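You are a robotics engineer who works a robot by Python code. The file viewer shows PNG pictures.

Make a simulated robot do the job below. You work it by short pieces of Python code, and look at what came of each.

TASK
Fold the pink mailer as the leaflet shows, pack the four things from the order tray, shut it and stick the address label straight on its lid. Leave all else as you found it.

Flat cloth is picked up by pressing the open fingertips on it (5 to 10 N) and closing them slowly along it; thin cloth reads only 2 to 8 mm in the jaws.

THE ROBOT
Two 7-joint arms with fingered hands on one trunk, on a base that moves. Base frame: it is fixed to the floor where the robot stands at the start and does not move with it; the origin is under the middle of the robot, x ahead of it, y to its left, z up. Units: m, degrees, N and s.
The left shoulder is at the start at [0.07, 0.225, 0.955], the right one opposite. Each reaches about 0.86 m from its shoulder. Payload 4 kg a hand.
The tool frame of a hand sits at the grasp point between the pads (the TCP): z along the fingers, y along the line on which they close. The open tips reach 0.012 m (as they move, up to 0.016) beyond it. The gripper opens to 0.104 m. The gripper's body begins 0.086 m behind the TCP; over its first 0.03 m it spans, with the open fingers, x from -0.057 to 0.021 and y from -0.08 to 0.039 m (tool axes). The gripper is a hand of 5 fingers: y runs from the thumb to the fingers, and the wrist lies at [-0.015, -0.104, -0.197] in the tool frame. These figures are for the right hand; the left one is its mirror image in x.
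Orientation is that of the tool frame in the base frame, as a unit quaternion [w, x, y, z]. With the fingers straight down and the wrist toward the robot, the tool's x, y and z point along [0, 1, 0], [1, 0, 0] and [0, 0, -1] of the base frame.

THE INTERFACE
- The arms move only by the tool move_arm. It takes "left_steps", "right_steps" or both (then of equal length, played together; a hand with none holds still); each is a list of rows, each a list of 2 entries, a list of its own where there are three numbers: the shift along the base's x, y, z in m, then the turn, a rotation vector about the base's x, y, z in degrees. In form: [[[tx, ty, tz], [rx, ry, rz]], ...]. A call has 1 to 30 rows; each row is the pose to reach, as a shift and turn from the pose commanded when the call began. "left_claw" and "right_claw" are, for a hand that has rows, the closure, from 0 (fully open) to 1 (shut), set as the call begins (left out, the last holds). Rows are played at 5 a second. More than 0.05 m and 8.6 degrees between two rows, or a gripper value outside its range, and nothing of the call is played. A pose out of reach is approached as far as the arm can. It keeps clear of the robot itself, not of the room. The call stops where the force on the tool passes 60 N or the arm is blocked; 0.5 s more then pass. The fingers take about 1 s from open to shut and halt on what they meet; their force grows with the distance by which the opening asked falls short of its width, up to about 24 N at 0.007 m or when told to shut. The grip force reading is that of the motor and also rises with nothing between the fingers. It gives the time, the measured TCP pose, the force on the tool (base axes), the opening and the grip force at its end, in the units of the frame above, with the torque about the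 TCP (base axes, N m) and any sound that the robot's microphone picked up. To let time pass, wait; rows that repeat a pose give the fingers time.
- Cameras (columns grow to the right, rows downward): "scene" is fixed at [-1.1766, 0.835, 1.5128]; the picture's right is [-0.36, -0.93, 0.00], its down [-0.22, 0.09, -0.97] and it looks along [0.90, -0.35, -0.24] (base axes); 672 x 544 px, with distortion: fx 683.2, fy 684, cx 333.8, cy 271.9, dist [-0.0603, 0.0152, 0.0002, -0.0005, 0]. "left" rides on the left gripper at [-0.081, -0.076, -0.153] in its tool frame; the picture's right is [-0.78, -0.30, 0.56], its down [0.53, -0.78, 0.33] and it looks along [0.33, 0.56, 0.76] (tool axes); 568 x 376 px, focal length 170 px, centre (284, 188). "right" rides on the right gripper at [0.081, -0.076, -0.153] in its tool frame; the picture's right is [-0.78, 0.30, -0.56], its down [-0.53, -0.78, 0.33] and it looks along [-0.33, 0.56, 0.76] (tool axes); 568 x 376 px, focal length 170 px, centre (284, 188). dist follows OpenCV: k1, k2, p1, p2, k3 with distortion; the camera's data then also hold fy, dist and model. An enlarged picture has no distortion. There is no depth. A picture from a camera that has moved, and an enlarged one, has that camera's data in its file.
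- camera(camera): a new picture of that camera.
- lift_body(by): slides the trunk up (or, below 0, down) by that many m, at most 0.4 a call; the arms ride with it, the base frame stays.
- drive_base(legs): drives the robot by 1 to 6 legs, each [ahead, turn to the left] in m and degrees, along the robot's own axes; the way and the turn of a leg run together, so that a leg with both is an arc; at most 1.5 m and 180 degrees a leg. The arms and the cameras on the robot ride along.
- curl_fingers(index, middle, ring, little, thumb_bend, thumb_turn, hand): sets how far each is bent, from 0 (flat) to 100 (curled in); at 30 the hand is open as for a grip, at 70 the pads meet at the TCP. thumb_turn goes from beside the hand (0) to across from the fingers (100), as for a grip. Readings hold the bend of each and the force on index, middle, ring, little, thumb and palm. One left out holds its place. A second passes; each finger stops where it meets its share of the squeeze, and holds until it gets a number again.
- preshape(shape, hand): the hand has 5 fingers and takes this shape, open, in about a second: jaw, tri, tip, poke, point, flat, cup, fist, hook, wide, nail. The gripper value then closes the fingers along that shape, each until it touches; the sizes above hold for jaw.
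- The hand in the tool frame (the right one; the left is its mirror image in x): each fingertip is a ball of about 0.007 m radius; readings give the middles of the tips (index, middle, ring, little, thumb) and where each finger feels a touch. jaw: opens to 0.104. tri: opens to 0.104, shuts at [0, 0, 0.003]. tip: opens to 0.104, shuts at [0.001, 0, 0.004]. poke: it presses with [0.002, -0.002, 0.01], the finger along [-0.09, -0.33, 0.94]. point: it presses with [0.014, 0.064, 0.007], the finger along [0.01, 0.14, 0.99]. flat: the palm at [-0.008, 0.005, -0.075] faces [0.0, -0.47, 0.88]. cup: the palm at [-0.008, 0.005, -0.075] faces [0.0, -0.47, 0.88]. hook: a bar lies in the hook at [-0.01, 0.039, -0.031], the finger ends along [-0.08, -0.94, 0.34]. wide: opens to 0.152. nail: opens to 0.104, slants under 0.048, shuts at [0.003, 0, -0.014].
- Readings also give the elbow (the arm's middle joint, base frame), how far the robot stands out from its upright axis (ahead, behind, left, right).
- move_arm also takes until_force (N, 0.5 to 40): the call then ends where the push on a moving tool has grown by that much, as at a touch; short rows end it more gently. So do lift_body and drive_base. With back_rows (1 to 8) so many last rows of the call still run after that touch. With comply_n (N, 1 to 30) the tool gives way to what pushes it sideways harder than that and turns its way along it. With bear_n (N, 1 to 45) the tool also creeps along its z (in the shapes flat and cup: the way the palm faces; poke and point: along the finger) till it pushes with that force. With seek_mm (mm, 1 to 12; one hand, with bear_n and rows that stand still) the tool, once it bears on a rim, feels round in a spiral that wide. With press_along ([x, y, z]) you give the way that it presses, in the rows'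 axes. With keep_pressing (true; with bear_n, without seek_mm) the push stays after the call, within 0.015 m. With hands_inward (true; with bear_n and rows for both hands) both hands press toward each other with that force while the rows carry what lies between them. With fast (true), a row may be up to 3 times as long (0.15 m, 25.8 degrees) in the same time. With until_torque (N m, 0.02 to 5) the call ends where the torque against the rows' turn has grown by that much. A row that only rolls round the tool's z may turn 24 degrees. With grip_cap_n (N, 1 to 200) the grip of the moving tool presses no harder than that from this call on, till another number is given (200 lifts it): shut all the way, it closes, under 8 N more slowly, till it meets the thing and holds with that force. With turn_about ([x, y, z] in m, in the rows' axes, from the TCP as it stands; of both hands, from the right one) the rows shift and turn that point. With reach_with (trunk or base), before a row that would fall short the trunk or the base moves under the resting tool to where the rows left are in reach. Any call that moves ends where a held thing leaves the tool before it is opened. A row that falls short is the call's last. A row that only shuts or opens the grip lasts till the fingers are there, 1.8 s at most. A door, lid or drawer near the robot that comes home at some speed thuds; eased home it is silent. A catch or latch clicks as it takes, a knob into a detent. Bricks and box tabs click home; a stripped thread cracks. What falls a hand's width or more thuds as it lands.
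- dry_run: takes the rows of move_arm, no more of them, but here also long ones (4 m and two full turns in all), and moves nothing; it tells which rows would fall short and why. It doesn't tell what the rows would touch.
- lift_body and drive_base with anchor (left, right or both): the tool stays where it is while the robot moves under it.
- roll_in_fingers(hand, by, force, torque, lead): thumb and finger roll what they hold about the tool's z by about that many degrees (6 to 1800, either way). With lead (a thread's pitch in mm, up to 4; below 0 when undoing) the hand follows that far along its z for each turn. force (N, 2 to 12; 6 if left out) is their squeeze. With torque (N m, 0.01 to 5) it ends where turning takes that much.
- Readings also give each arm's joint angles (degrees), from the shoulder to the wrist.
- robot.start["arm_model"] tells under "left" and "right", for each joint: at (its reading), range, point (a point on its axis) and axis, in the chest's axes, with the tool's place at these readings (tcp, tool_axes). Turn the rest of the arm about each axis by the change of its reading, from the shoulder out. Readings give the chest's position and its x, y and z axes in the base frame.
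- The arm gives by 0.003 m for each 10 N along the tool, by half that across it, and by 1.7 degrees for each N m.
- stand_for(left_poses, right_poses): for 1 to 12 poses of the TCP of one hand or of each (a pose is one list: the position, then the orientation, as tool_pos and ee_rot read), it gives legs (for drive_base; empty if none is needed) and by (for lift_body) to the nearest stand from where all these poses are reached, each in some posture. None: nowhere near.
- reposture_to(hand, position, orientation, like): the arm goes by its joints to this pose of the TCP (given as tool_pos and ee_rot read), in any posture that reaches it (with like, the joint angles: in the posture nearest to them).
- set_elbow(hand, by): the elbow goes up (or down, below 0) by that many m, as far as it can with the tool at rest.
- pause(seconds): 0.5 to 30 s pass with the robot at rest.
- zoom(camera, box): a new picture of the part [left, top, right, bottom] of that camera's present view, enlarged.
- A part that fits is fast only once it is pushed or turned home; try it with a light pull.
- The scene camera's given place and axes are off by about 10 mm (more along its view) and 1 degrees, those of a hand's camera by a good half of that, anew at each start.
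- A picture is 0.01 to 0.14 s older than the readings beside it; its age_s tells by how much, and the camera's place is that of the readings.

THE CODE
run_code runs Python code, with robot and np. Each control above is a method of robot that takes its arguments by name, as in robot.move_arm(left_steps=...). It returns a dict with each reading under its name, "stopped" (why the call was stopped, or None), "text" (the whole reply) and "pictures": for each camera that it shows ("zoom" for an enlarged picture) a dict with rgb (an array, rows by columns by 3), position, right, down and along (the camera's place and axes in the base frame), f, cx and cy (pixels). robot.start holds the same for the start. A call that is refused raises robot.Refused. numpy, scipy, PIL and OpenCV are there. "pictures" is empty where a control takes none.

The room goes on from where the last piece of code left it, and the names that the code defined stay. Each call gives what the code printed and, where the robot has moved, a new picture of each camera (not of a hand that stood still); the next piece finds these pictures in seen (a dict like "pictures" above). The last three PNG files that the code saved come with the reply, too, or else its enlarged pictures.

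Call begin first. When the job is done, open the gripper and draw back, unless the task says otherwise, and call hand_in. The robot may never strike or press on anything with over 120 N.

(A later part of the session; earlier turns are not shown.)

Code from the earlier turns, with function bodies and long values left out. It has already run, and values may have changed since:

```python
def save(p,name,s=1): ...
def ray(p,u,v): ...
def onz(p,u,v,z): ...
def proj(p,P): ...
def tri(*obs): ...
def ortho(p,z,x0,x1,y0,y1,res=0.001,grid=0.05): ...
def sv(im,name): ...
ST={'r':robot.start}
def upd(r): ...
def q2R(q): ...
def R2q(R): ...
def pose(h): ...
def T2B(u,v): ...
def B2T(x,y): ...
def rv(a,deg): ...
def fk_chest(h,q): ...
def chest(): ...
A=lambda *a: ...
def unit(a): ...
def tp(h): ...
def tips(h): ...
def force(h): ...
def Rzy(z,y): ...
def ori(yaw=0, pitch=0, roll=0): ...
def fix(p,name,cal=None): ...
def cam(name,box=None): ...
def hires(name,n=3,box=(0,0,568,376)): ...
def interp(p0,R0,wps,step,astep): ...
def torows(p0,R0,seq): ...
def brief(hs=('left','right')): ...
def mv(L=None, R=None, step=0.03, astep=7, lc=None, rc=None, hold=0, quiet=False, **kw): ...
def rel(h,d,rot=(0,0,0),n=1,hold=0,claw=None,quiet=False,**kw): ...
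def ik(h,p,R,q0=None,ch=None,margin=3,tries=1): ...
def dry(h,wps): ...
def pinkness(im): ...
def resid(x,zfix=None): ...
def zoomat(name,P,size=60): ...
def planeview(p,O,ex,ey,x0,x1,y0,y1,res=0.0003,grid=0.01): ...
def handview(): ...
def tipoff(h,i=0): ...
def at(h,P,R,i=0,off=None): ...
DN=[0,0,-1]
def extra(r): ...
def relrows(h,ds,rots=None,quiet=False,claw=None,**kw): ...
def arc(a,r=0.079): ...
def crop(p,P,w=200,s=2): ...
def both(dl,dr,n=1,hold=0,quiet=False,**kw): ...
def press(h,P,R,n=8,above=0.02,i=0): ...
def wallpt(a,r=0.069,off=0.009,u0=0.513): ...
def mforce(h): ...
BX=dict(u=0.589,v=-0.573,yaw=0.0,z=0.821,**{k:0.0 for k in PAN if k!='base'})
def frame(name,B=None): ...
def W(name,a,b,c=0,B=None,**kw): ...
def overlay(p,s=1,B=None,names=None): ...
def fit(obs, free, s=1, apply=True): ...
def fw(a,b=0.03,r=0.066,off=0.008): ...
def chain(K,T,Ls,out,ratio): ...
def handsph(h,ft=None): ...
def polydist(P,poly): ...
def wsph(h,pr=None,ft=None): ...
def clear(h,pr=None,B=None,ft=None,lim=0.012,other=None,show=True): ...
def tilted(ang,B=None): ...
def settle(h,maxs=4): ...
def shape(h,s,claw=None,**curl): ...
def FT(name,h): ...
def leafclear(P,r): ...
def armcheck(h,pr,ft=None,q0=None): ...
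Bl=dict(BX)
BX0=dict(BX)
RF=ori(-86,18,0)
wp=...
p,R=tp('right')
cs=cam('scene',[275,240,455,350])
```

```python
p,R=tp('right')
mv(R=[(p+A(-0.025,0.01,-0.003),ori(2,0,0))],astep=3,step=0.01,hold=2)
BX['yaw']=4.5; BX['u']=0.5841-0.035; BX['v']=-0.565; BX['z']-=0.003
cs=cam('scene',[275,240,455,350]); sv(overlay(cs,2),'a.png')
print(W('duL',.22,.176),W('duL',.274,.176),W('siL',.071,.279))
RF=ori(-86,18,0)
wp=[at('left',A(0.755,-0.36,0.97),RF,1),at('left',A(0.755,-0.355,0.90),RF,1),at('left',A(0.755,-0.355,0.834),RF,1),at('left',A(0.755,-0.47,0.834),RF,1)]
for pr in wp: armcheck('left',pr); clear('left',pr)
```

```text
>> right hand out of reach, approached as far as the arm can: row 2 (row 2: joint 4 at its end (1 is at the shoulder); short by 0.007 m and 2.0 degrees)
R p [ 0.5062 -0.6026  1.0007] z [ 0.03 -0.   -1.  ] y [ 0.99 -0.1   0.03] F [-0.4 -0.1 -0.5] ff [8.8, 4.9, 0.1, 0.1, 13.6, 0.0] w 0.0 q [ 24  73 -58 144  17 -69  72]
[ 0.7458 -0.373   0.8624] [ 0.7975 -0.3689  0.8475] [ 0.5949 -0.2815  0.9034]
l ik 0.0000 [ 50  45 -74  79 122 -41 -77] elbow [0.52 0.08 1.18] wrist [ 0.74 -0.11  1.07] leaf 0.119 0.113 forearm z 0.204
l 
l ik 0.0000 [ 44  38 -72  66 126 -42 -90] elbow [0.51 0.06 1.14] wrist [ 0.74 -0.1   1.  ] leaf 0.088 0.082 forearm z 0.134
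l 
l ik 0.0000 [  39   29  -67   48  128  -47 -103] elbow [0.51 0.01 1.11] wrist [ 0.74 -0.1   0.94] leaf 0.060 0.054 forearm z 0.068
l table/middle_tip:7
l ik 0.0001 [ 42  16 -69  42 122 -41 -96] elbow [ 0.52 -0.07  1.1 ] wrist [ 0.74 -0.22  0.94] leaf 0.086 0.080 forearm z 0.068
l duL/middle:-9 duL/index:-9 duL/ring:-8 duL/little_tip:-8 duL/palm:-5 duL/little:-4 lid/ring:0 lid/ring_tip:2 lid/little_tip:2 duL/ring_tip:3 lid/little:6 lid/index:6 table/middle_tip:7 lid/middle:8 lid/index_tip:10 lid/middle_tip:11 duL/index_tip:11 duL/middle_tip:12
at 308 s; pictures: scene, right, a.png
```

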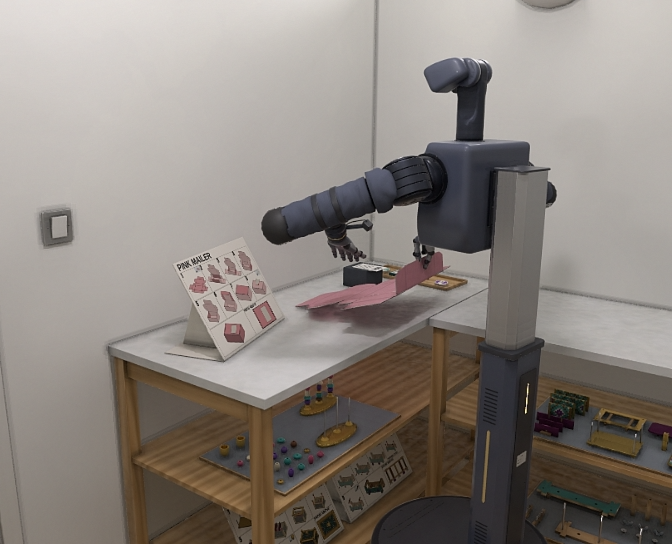

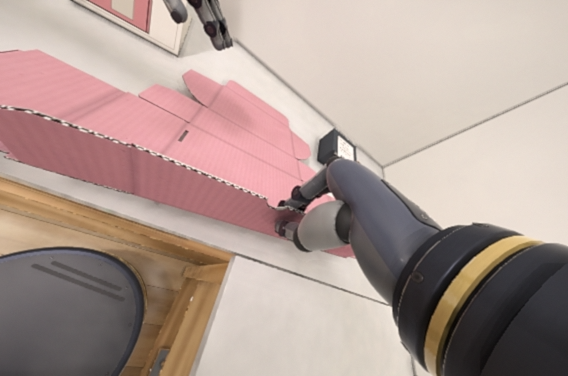

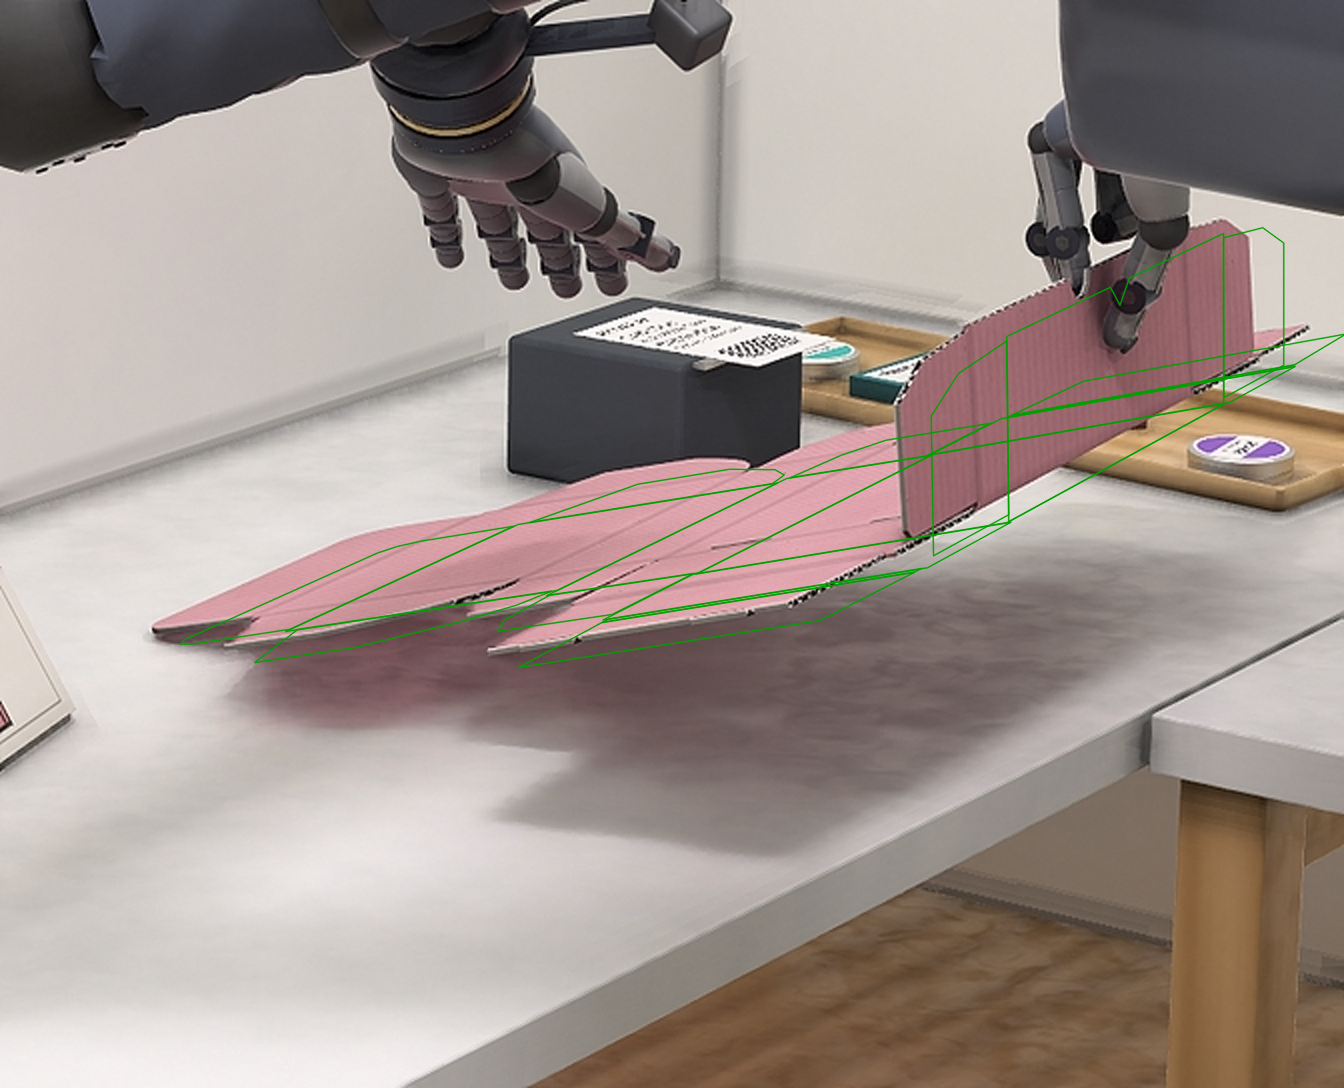

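```python
BX['yaw']=6; BX['u']=0.567; BX['v']=-0.571
wp=[at('left',A(0.765,-0.36,0.97),RF,1),at('left',A(0.765,-0.355,0.90),RF,1)]
mv(L=wp)
mv(L=[at('left',A(0.765,-0.355,0.834),RF,1)],step=0.01,until_force=4)
mv(L=[at('left',A(0.765,-0.41,0.834),RF,1)],step=0.008,until_force=4)
print(tips('left'))
cs=cam('scene',[245,240,425,350]); sv(overlay(cs,2),'a.png')
```

```text
L p [ 0.7467 -0.2639  0.8488] z [ 0.02 -0.31 -0.95] y [ 0.07 -0.95  0.31] F [-0.6 -0.6  0.3] ff [0.0, 0.0, 0.0, 0.0, 0.1, 0.1] w 0.0959 q [ 42  36 -67  64 122 -45 -89]
L p [ 0.7461 -0.2611  0.7822] z [ 0.02 -0.31 -0.95] y [ 0.06 -0.95  0.31] F [0.5 0.2 0.3] ff [0.1, 0.1, 0.0, 0.0, 0.0, 0.0] w 0.0959 q [  39   27  -62   45  124  -50 -103]
L p [ 0.7472 -0.3158  0.7819] z [ 0.03 -0.3  -0.95] y [ 0.07 -0.95  0.3 ] F [ 0.4 -0.1  0.3] ff [0.0, 0.0, 0.0, 0.1, 0.0, 0.0] w 0.0959 q [  41   21  -66   43  123  -46 -100]
[[ 0.7413 -0.3996  0.8344]
 [ 0.7647 -0.4097  0.8329]
 [ 0.7852 -0.3992  0.8343]
 [ 0.8059 -0.3723  0.8391]
 [ 0.709  -0.3589  0.8436]]
at 316 s; pictures: scene, left, a.png
```

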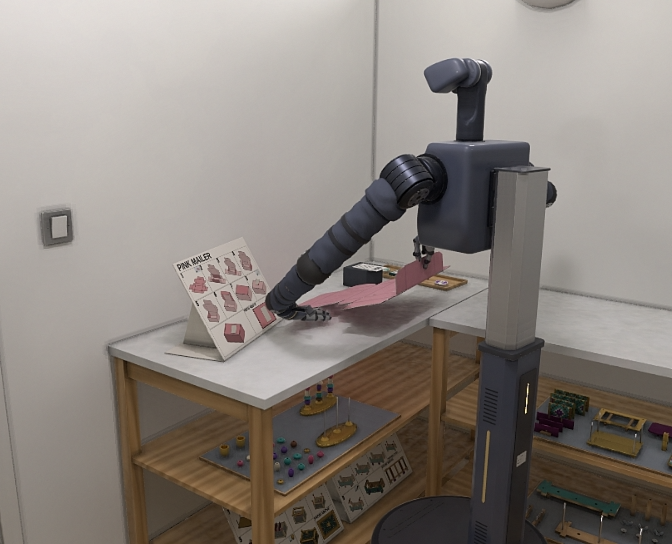

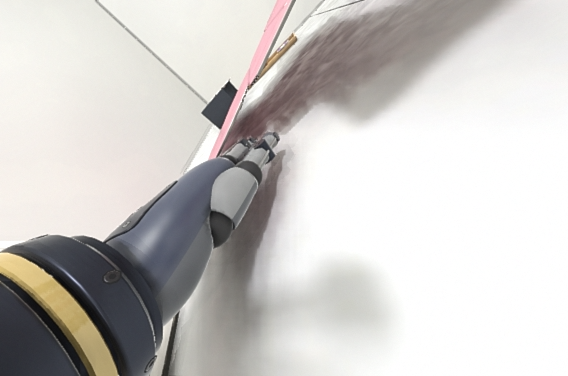

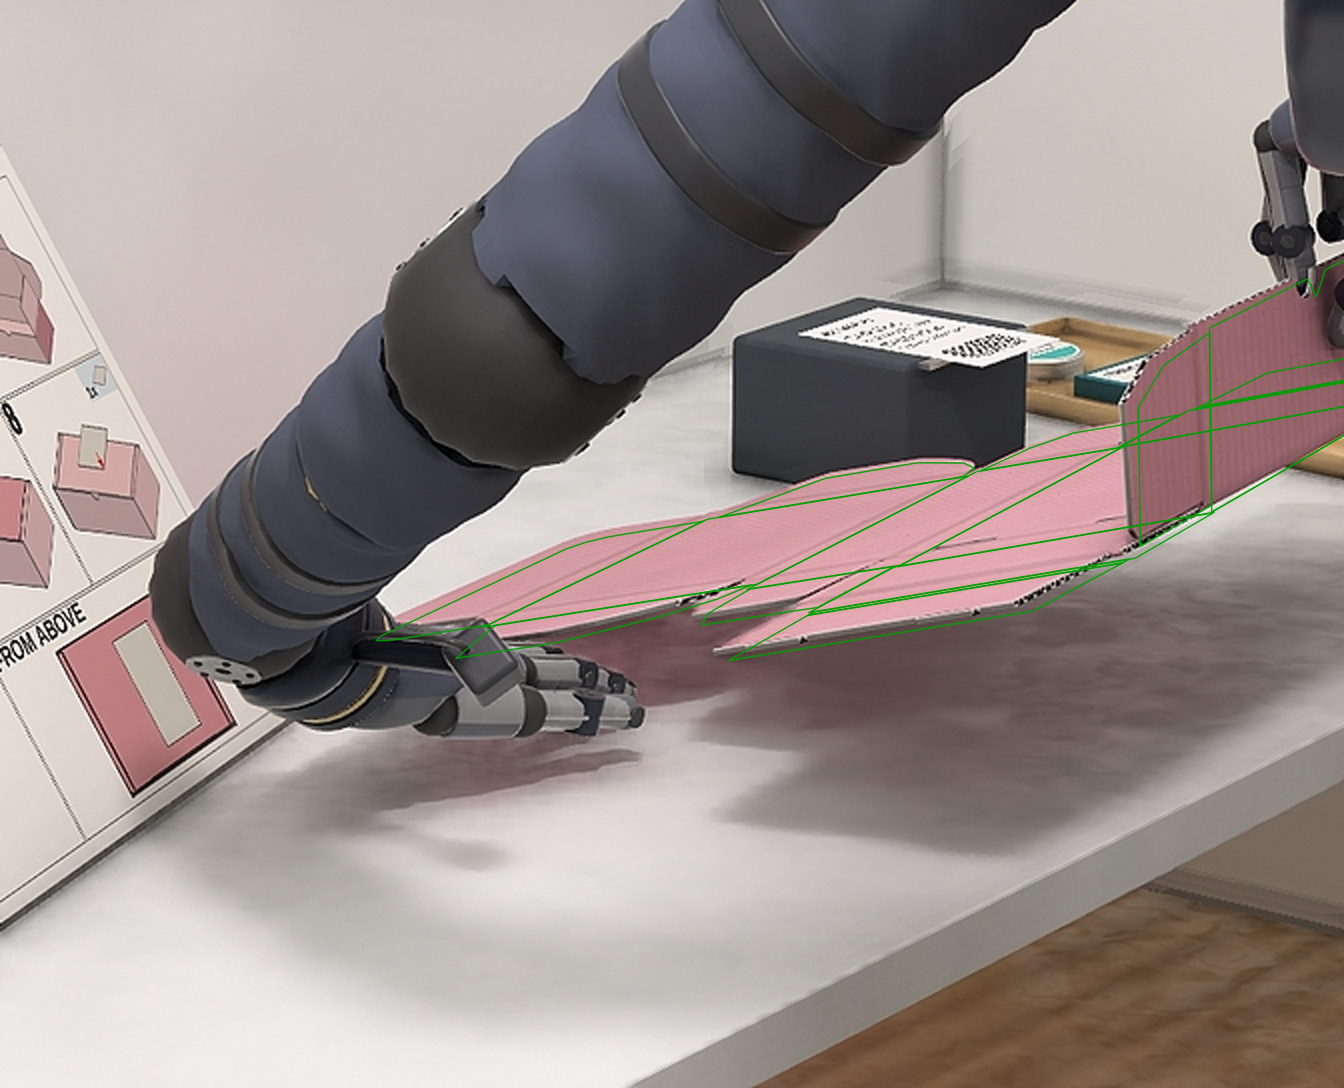

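```python
RF=ori(-86,26,0)
mv(L=[at('left',A(0.77,-0.43,0.85),RF,1),at('left',A(0.775,-0.48,0.852),RF,1)],step=0.008,astep=2,hold=1)
p,R=tp('right')
mv(R=[(A(0.515,-0.603,0.93),ori(0,5,0)),(A(0.518,-0.603,0.882),ori(0,10,0))],step=0.008,hold=2)
BX.update(BX0); BX.update(u=0.59,pit=-8,z=0.835,back=10,yaw=3)
cs=cam('scene',[245,240,455,350]); sv(overlay(cs,2),'a.png')
```

```text
L p [ 0.7577 -0.3946  0.7877] z [ 0.03 -0.44 -0.9 ] y [ 0.06 -0.9   0.44] F [0.6 0.1 0.2] ff [0.0, 0.1, 0.0, 0.3, 0.0, 0.0] w 0.0959 q [  44    6  -57   22  127  -52 -112]
R p [ 0.5196 -0.6029  0.881 ] z [ 0.17  0.   -0.98] y [ 0.98 -0.    0.17] F [ 0.8  0.1 -0.2] ff [9.9, 2.6, 0.1, 0.0, 12.4, 0.0] w 0.0 q [ 10  65 -64 125 -14 -49  80]
at 323 s; pictures: scene, right, left, a.png
```

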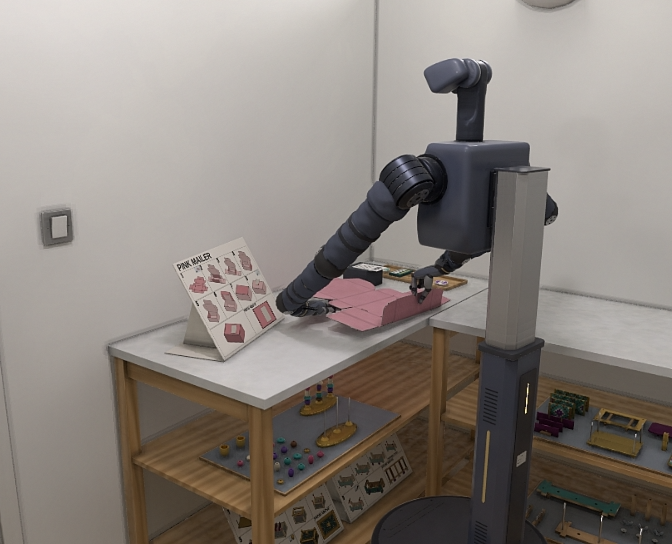

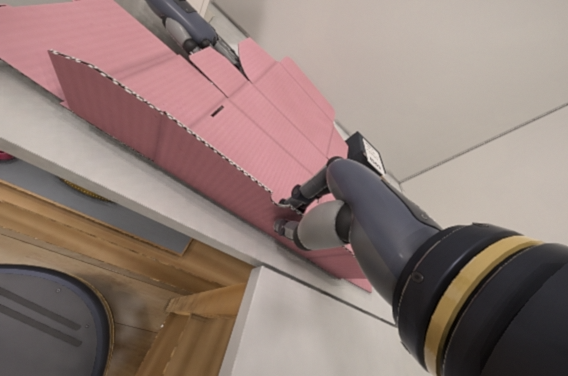

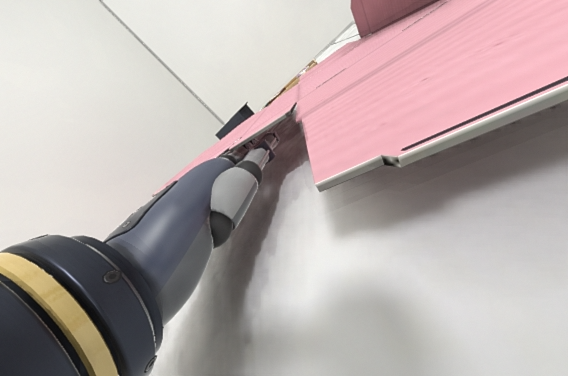

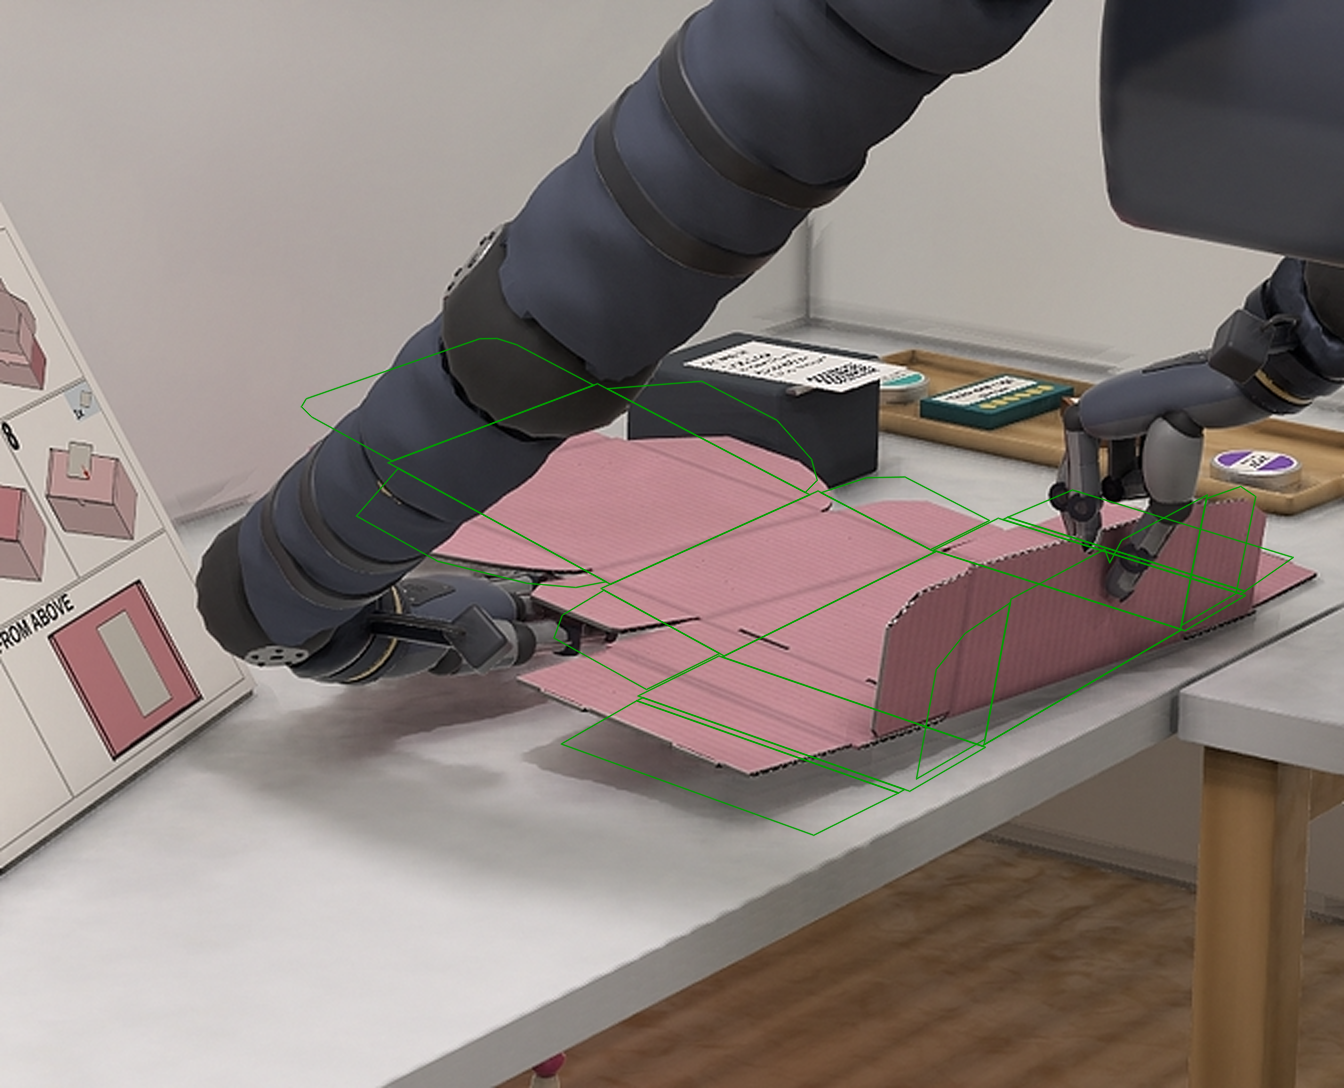

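```python
rel('right',[0,0,-0.005],n=2,quiet=True)
rel('right',[0,0,0],claw=0.5,hold=6,quiet=True)
rel('right',[0,0,0.07],n=4,quiet=True)
mv(R=(A(0.56,-0.64,0.97),ori(20,5,0)),quiet=True)
shape('right','poke')
cr=cam('right'); cs=cam('scene',[245,240,455,350])
BX.update(u=0.595,v=-0.58,yaw=-4,pit=-8,rol=4,z=0.84,back=0)
sv(overlay(cs,2),'a.png'); sv(overlay(cr,2),'b.png')
```

```text
at 332 s; pictures: scene, right, a.png, b.png
```

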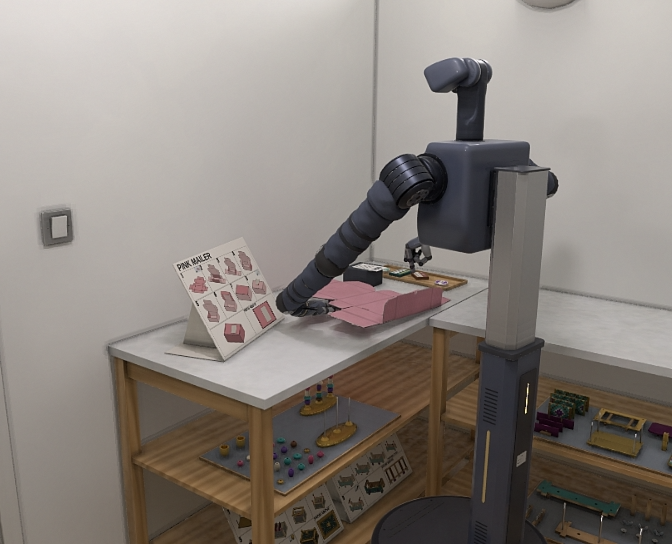

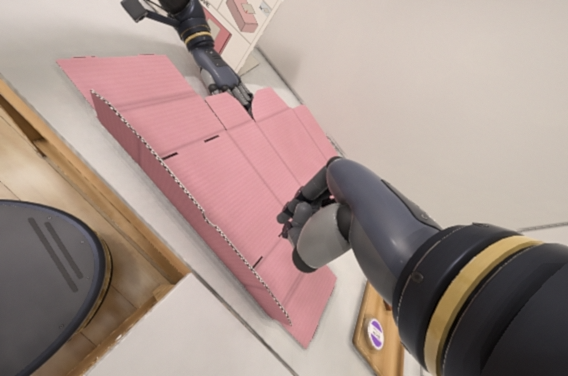

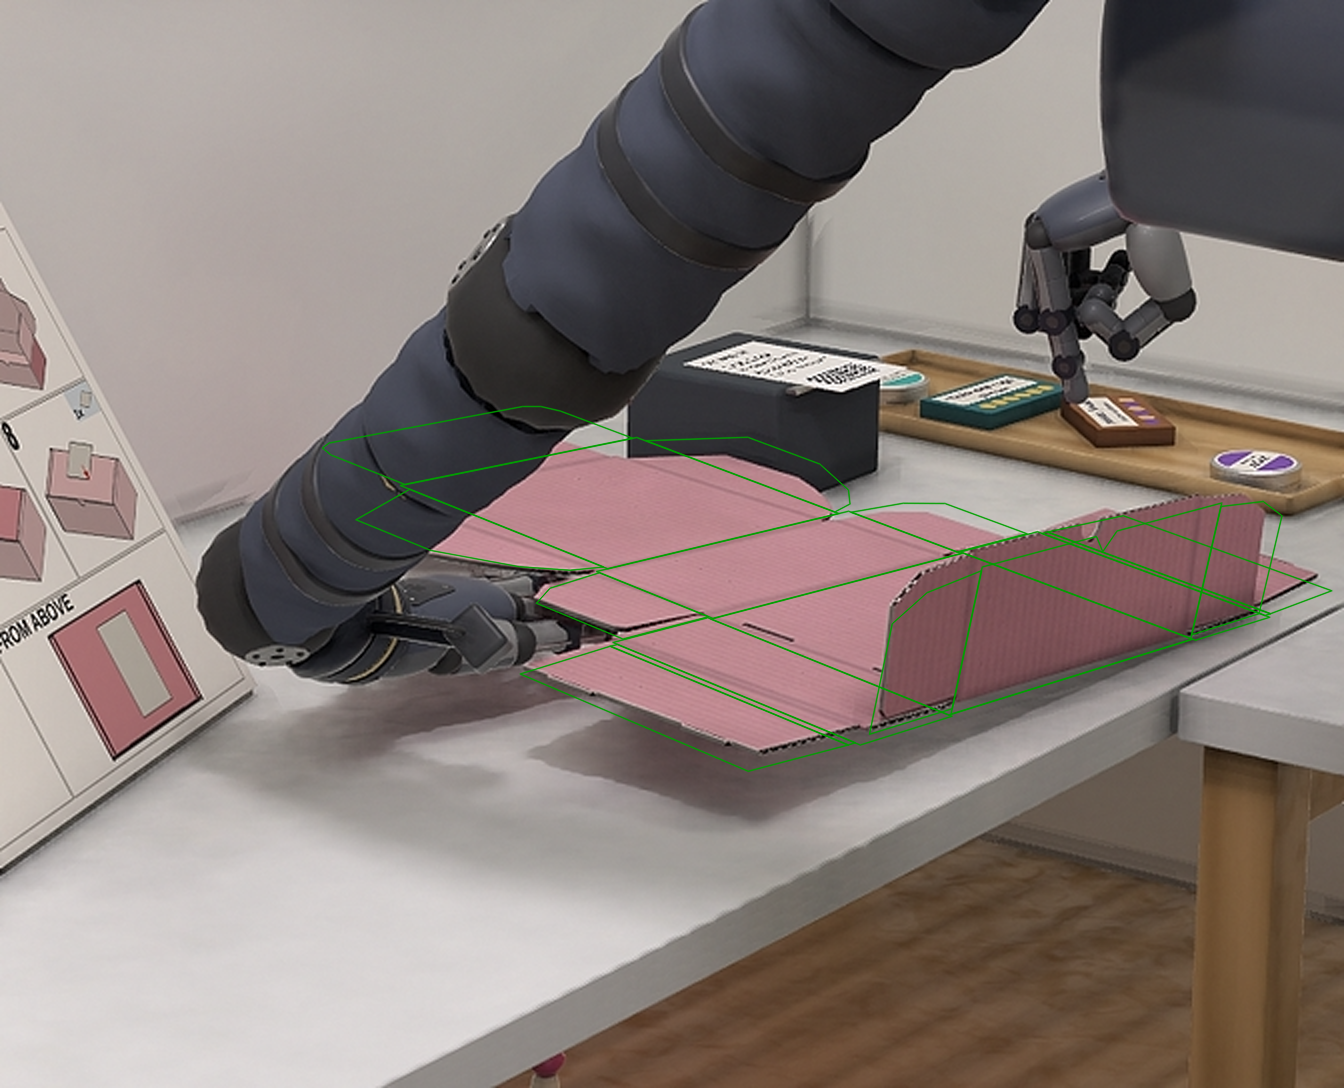

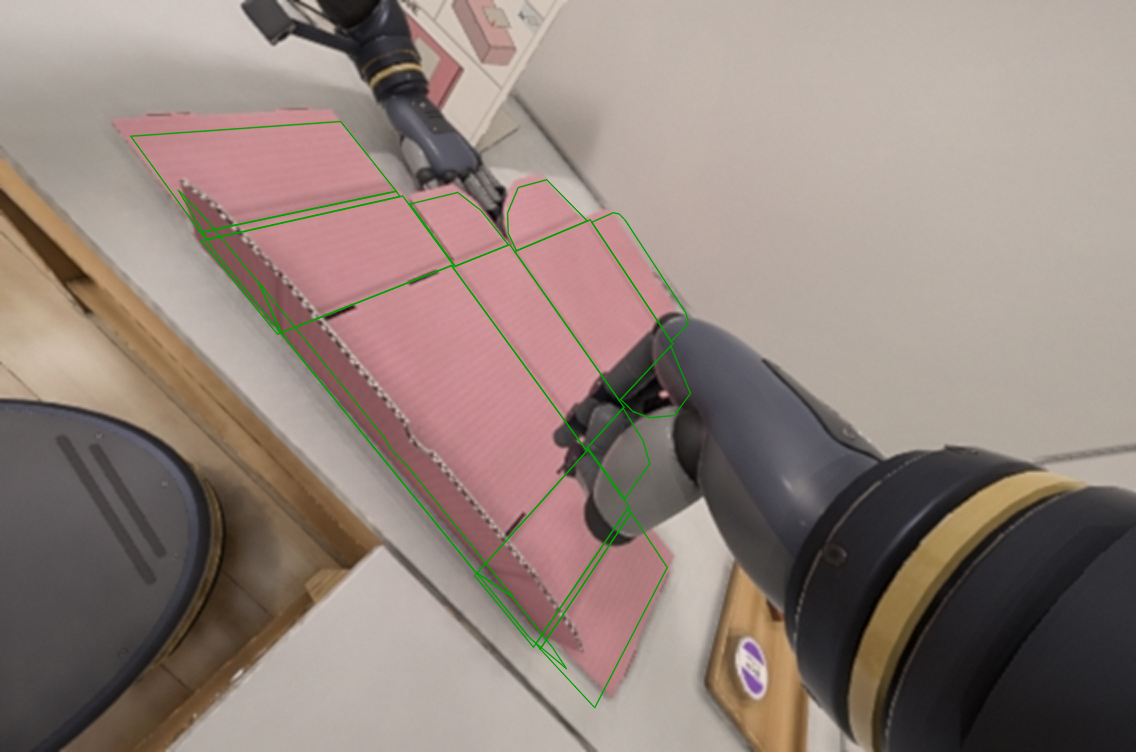

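```python
r=upd(robot.lift_body(by=-0.09,anchor='both')); print(r['stopped'],r['chest position']); brief()
mv(L=[at('left',A(0.80,-0.50,0.845),ori(-86,26,0),1)],step=0.008,hold=1)
RRh=ori(15,8,0)
mv(R=at('right',A(0.638,-0.545,0.89),RRh),hold=1)
rel('right',[0,0,-0.066],n=22,until_force=7)
print(tips('right')[0])
rel('right',[0,0,0],hold=5,bear_n=10,press_along=DN,keep_pressing=True); print(tips('right')[0]); brief()
BX.update(u=0.603,v=-0.58,yaw=-3,pit=0,rol=0,z=0.821,back=20)
cr=cam('right'); cs=cam('scene',[245,220,455,350])
sv(overlay(cs,2),'a.png'); sv(overlay(cr,2),'b.png')
```

```text
None [0.3208, -0.1573, 1.245]
L p [ 0.7583 -0.3954  0.7873] z [ 0.03 -0.44 -0.9 ] y [ 0.06 -0.9   0.44] F [ 0.2  0.1 -0.4] ff [0.0, 0.6, 0.0, 0.0, 0.0, 0.0] w 0.0 q [ 46  22 -67  56 124 -41 -88]
R p [ 0.5599 -0.6394  0.969 ] z [ 0.08  0.03 -1.  ] y [0.94 0.34 0.09] F [0.5 0.2 0.3] ff [0.0, 0.0, 0.1, 0.0, 0.0, 0.0] w 0.0 q [ 44  84 -62 132  56 -42  29]
L p [ 0.782  -0.4139  0.7828] z [ 0.03 -0.44 -0.9 ] y [ 0.06 -0.9   0.44] F [-0.3  0.9 -0.7] ff [0.1, 0.7, 0.1, 0.1, 0.0, 0.0] w 0.0 q [ 48  15 -64  44 124 -45 -93]
R p [ 0.639  -0.5486  0.893 ] z [ 0.14  0.04 -0.99] y [0.95 0.26 0.15] F [-0.9  0.  -0.1] ff [0.1, 0.1, 0.0, 0.0, 0.1, 0.0] w 0.0 q [ 39  55 -64 120  28 -52  45]
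STOPPED stopped in row 18 (right hand): the force on the tool changed by as much as was asked; the commanded pose now lies on the row's line, as far along as the tool got
R p [ 0.6386 -0.5467  0.8499] z [ 0.14  0.04 -0.99] y [0.95 0.27 0.15] F [0.4 0.4 3.7] ff [3.6, 0.0, 0.1, 0.0, 0.0, 0.0] w 0.0 q [ 36  53 -66 116  22 -47  46]
[ 0.6397 -0.5446  0.8464]
R p [ 0.6381 -0.5476  0.8434] z [ 0.15  0.04 -0.99] y [0.95 0.27 0.15] F [-0.6 -1.6  7.8] ff [8.6, 0.1, 0.0, 0.0, 0.0, 0.0] w 0.0 q [ 35  53 -66 115  21 -46  47]
[ 0.6393 -0.5455  0.8399]
L p [ 0.7807 -0.4144  0.7796] z [ 0.02 -0.43 -0.9 ] y [ 0.06 -0.9   0.43] F [-0.7  1.7 -6.8] ff [3.1, 3.0, 0.1, 0.0, 0.0, 0.0] w 0.0961 q [ 48  15 -64  43 124 -46 -93]
R p [ 0.6381 -0.5476  0.8434] z [ 0.15  0.04 -0.99] y [0.95 0.27 0.15] F [-0.6 -1.6  7.8] ff [8.6, 0.1, 0.0, 0.0, 0.0, 0.0] w 0.0 q [ 35  53 -66 115  21 -46  47]
at 343 s; pictures: scene, right, left, a.png, b.png
```

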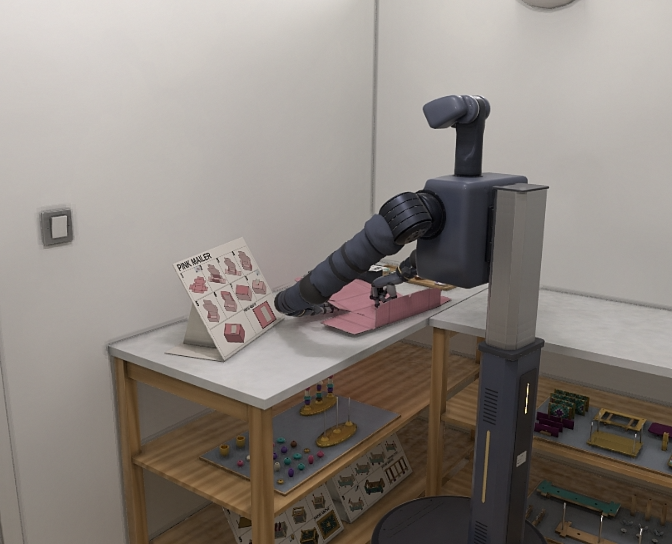

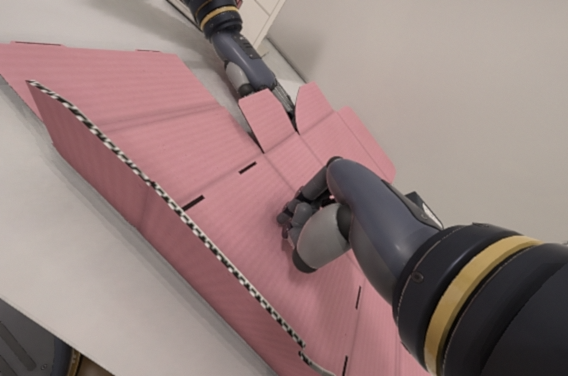

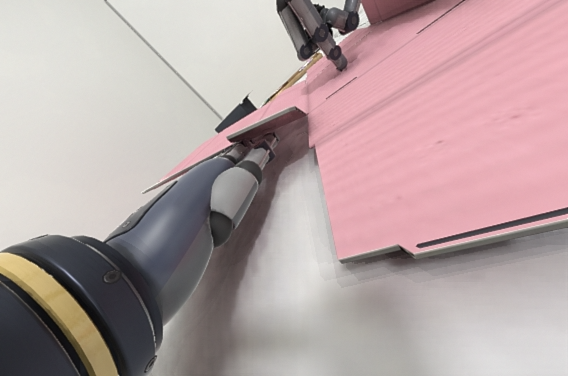

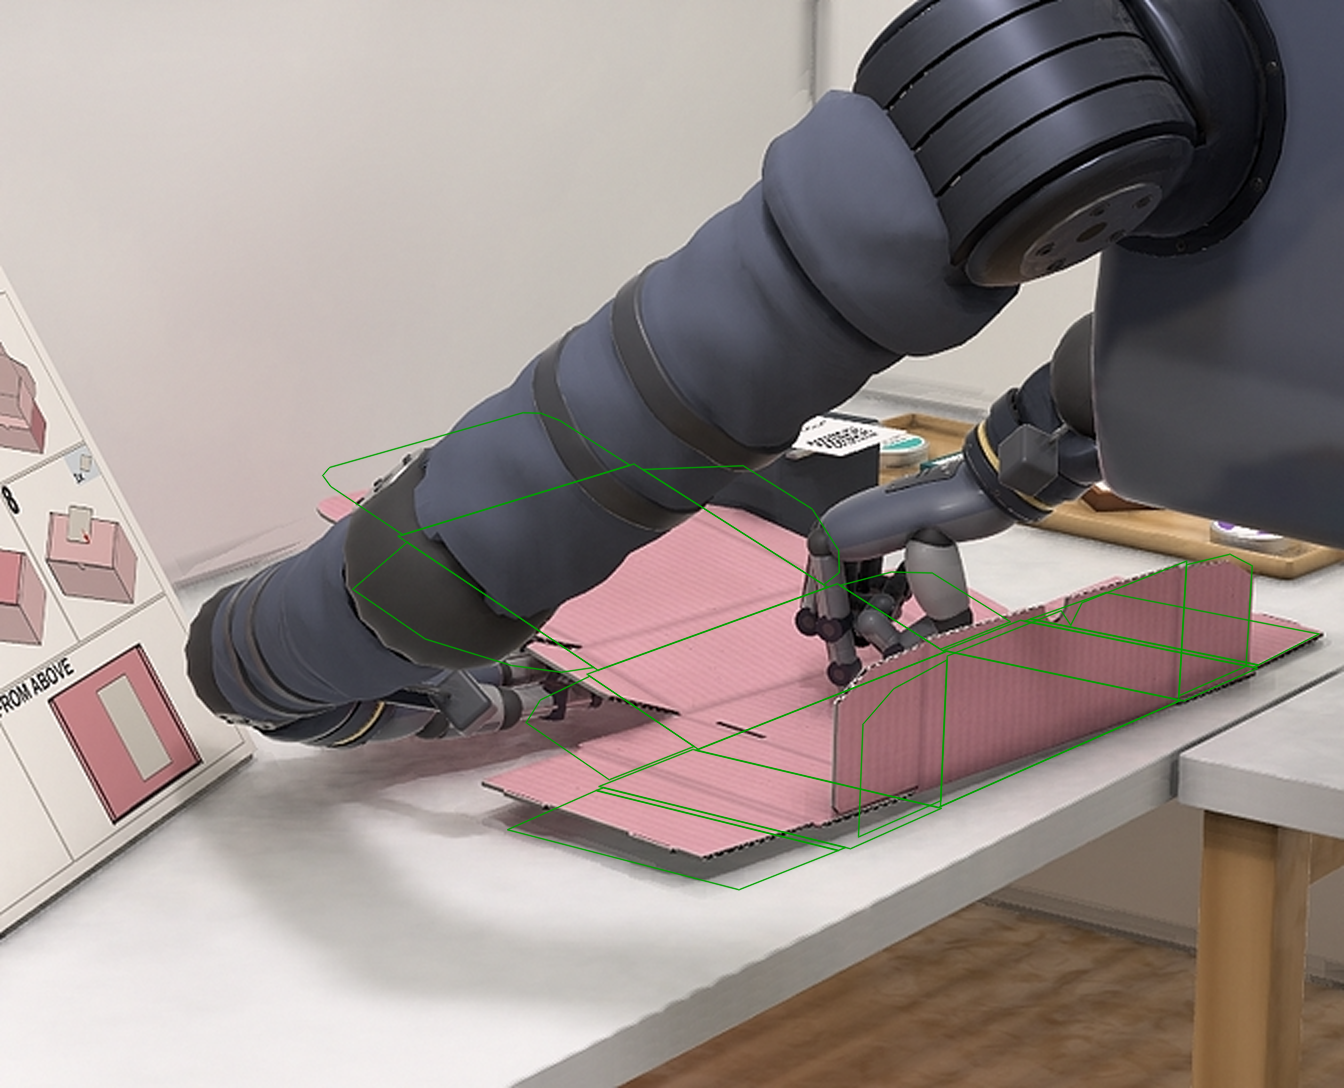

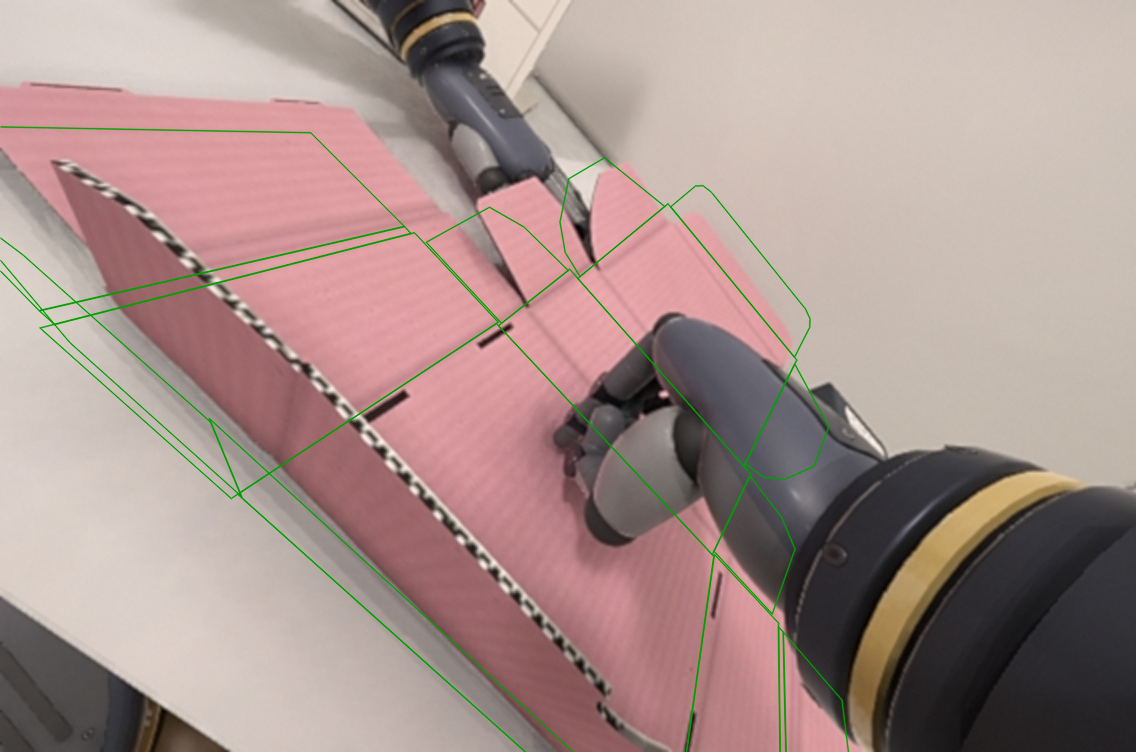

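```python
fit([(cs,705,855,'siL',-.071,.279),(cs,484,783,'siL',.071,.279),(cs,836,700,'feL',-.137,.1875),(cs,1322,633,'siR',-.071,-.279),(cr,355,109,'siL',.071,.279),(cr,512,326,'base',.056,.1115),(cr,407,395,'base',-.025,.1115),(cr,538,178,'beL',.137,.1875),(cr,627,165,'duL',.274,.176),(cr,720,573,'base',.056,-.1115),(cr,604,697,'front',-.155,.01)],['u','v','z','yaw','pit','rol','front','back','lid'],2)
r=ST['r']; p,R=tp('left')
for t in r['left_touch']:
    if t is not None:
        P=p+R@np.array(t); Rb,tb=frame('back'); print(P,(P-tb)@Rb)
print(tips('left'))
clear('left'); clear('right')
```

```text
{'u': 0.6122, 'v': -0.5831, 'z': 0.8301, 'yaw': -5.6188, 'pit': -3.9206, 'rol': 1.2625, 'front': 93.4317, 'back': 32.7059, 'lid': -31.9072} res [-1.8  2.1 -1.3 -2.  -2.1  0.3 -0.1  2.5 -0.4  1.1  0.7  0.2  0.2  0.1
 -5.4 -0.4 -1.2 -0.9  1.4  0.5  2.6  1.4]
[ 0.7715 -0.4776  0.8555] [ 0.1448  0.1209 -0.0292]
[ 0.7948 -0.4604  0.8667] [ 0.1685  0.1405 -0.0334]
[[ 0.7733 -0.4905  0.8412]
 [ 0.797  -0.5003  0.8429]
 [ 0.818  -0.4905  0.8435]
 [ 0.8393 -0.4627  0.8441]
 [ 0.7424 -0.4484  0.8466]]
l beL/thumb_tip:9 beL/palm:9 beL/thumb:10 beL/index:11
r base/index_tip:-1
at 343 s; pictures: none, as the robot has not moved
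```

```python
a=zoomat('scene',A(0.86,-0.72,0.87),110); save(a,'c.png',1.5)
a=zoomat('left',A(0.78,-0.5,0.86),130); save(a,'b.png',1.5)
a=zoomat('right',A(0.82,-0.52,0.86),150); save(a,'a.png',1.5)
```

```text
at 343 s; pictures: c.png, b.png, a.png
```

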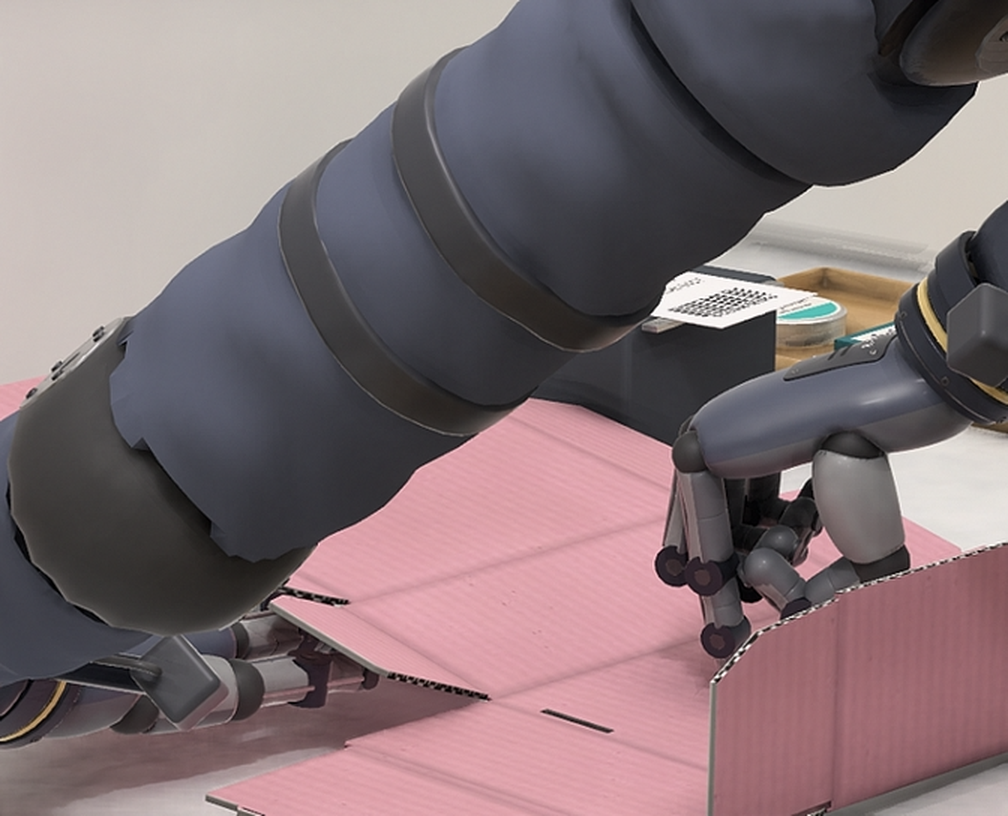

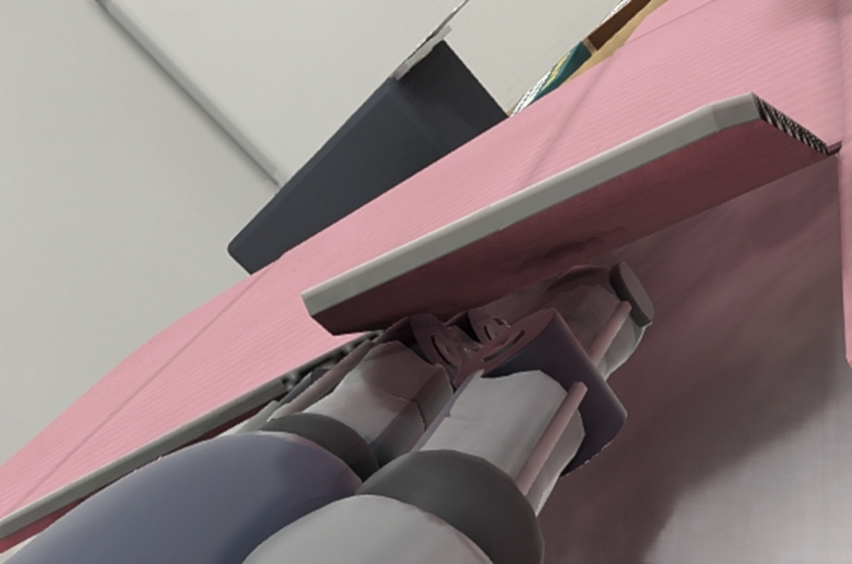

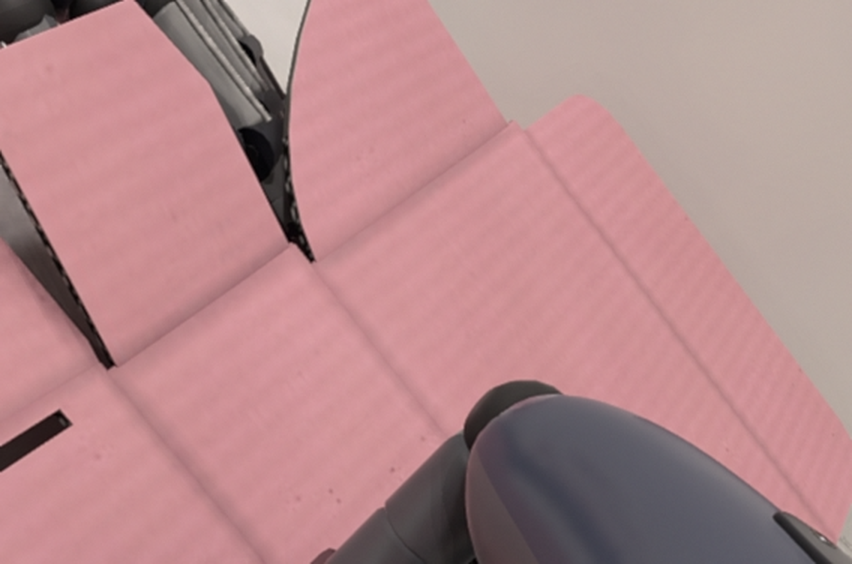

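```python
za=dict(a); za2=dict(a)
def S2(u,v,s): return ((u+0.5)/s*2-0.5,(v+0.5)/s*2-0.5)
ob=[(cs,705,855,'siL',-.071,.279),(cs,484,783,'siL',.071,.279),(cs,836,700,'feL',-.137,.1875),(cs,1322,633,'siR',-.071,-.279),(cr,355,109,'siL',.071,.279),(cr,512,326,'base',.056,.1115),(cr,407,395,'base',-.025,.1115),(cr,538,178,'beL',.137,.1875),(cr,627,165,'duL',.274,.176),(cr,720,573,'base',.056,-.1115),(cr,604,697,'front',-.155,.01),
 (za,*S2(292,243,1.5),'back',.155,.1155),(za,*S2(512,122,1.5),'lid',.304,.106),(za,*S2(112,367,1.5),'back',.076,.1155),(cs,320,510,'tuck',.371,.097),(za,*S2(582,95,1.5),'tuck',.371,.097)]
fit(ob,['u','v','z','yaw','pit','rol','front','back','lid','beL','duL','soL'],2)
print(W('duR',.274,-.176),W('duR',.22,-.176),W('tuck',.376,-.09),W('base',.076,.1175),W('base',.076,-.1175),W('base',-.076,-.1175),W('base',-.076,.1175))
sv(overlay(cr,2),'b.png')
```

```text
{'u': 0.6125, 'v': -0.5828, 'z': 0.8311, 'yaw': -5.2602, 'pit': -4.5404, 'rol': 1.0874, 'front': 93.8203, 'back': 8.7778, 'lid': -3.1144, 'beL': 21.2323, 'duL': 12.3805, 'soL': 0.118} res [-0.6  2.7 -0.8 -2.6 -1.4  0.9 -1.6  1.2 -1.8 -0.5  0.6 -0.6 -0.1 -0.
 -0.7 -1.  -0.4 -0.5  2.4 -0.6  2.7  1.2 -0.5 -0.8  0.   1.7 -2.5  0.9
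 -4.8 -1.1  2.5  2. ]
[ 0.8652 -0.7832  0.873 ] [ 0.8123 -0.7782  0.8635] [ 0.9729 -0.707   0.8927] [ 0.6986 -0.4727  0.8393] [ 0.6774 -0.7067  0.8349] [ 0.5265 -0.6928  0.8228] [ 0.5477 -0.4588  0.8273]
at 343 s; pictures: b.png
```

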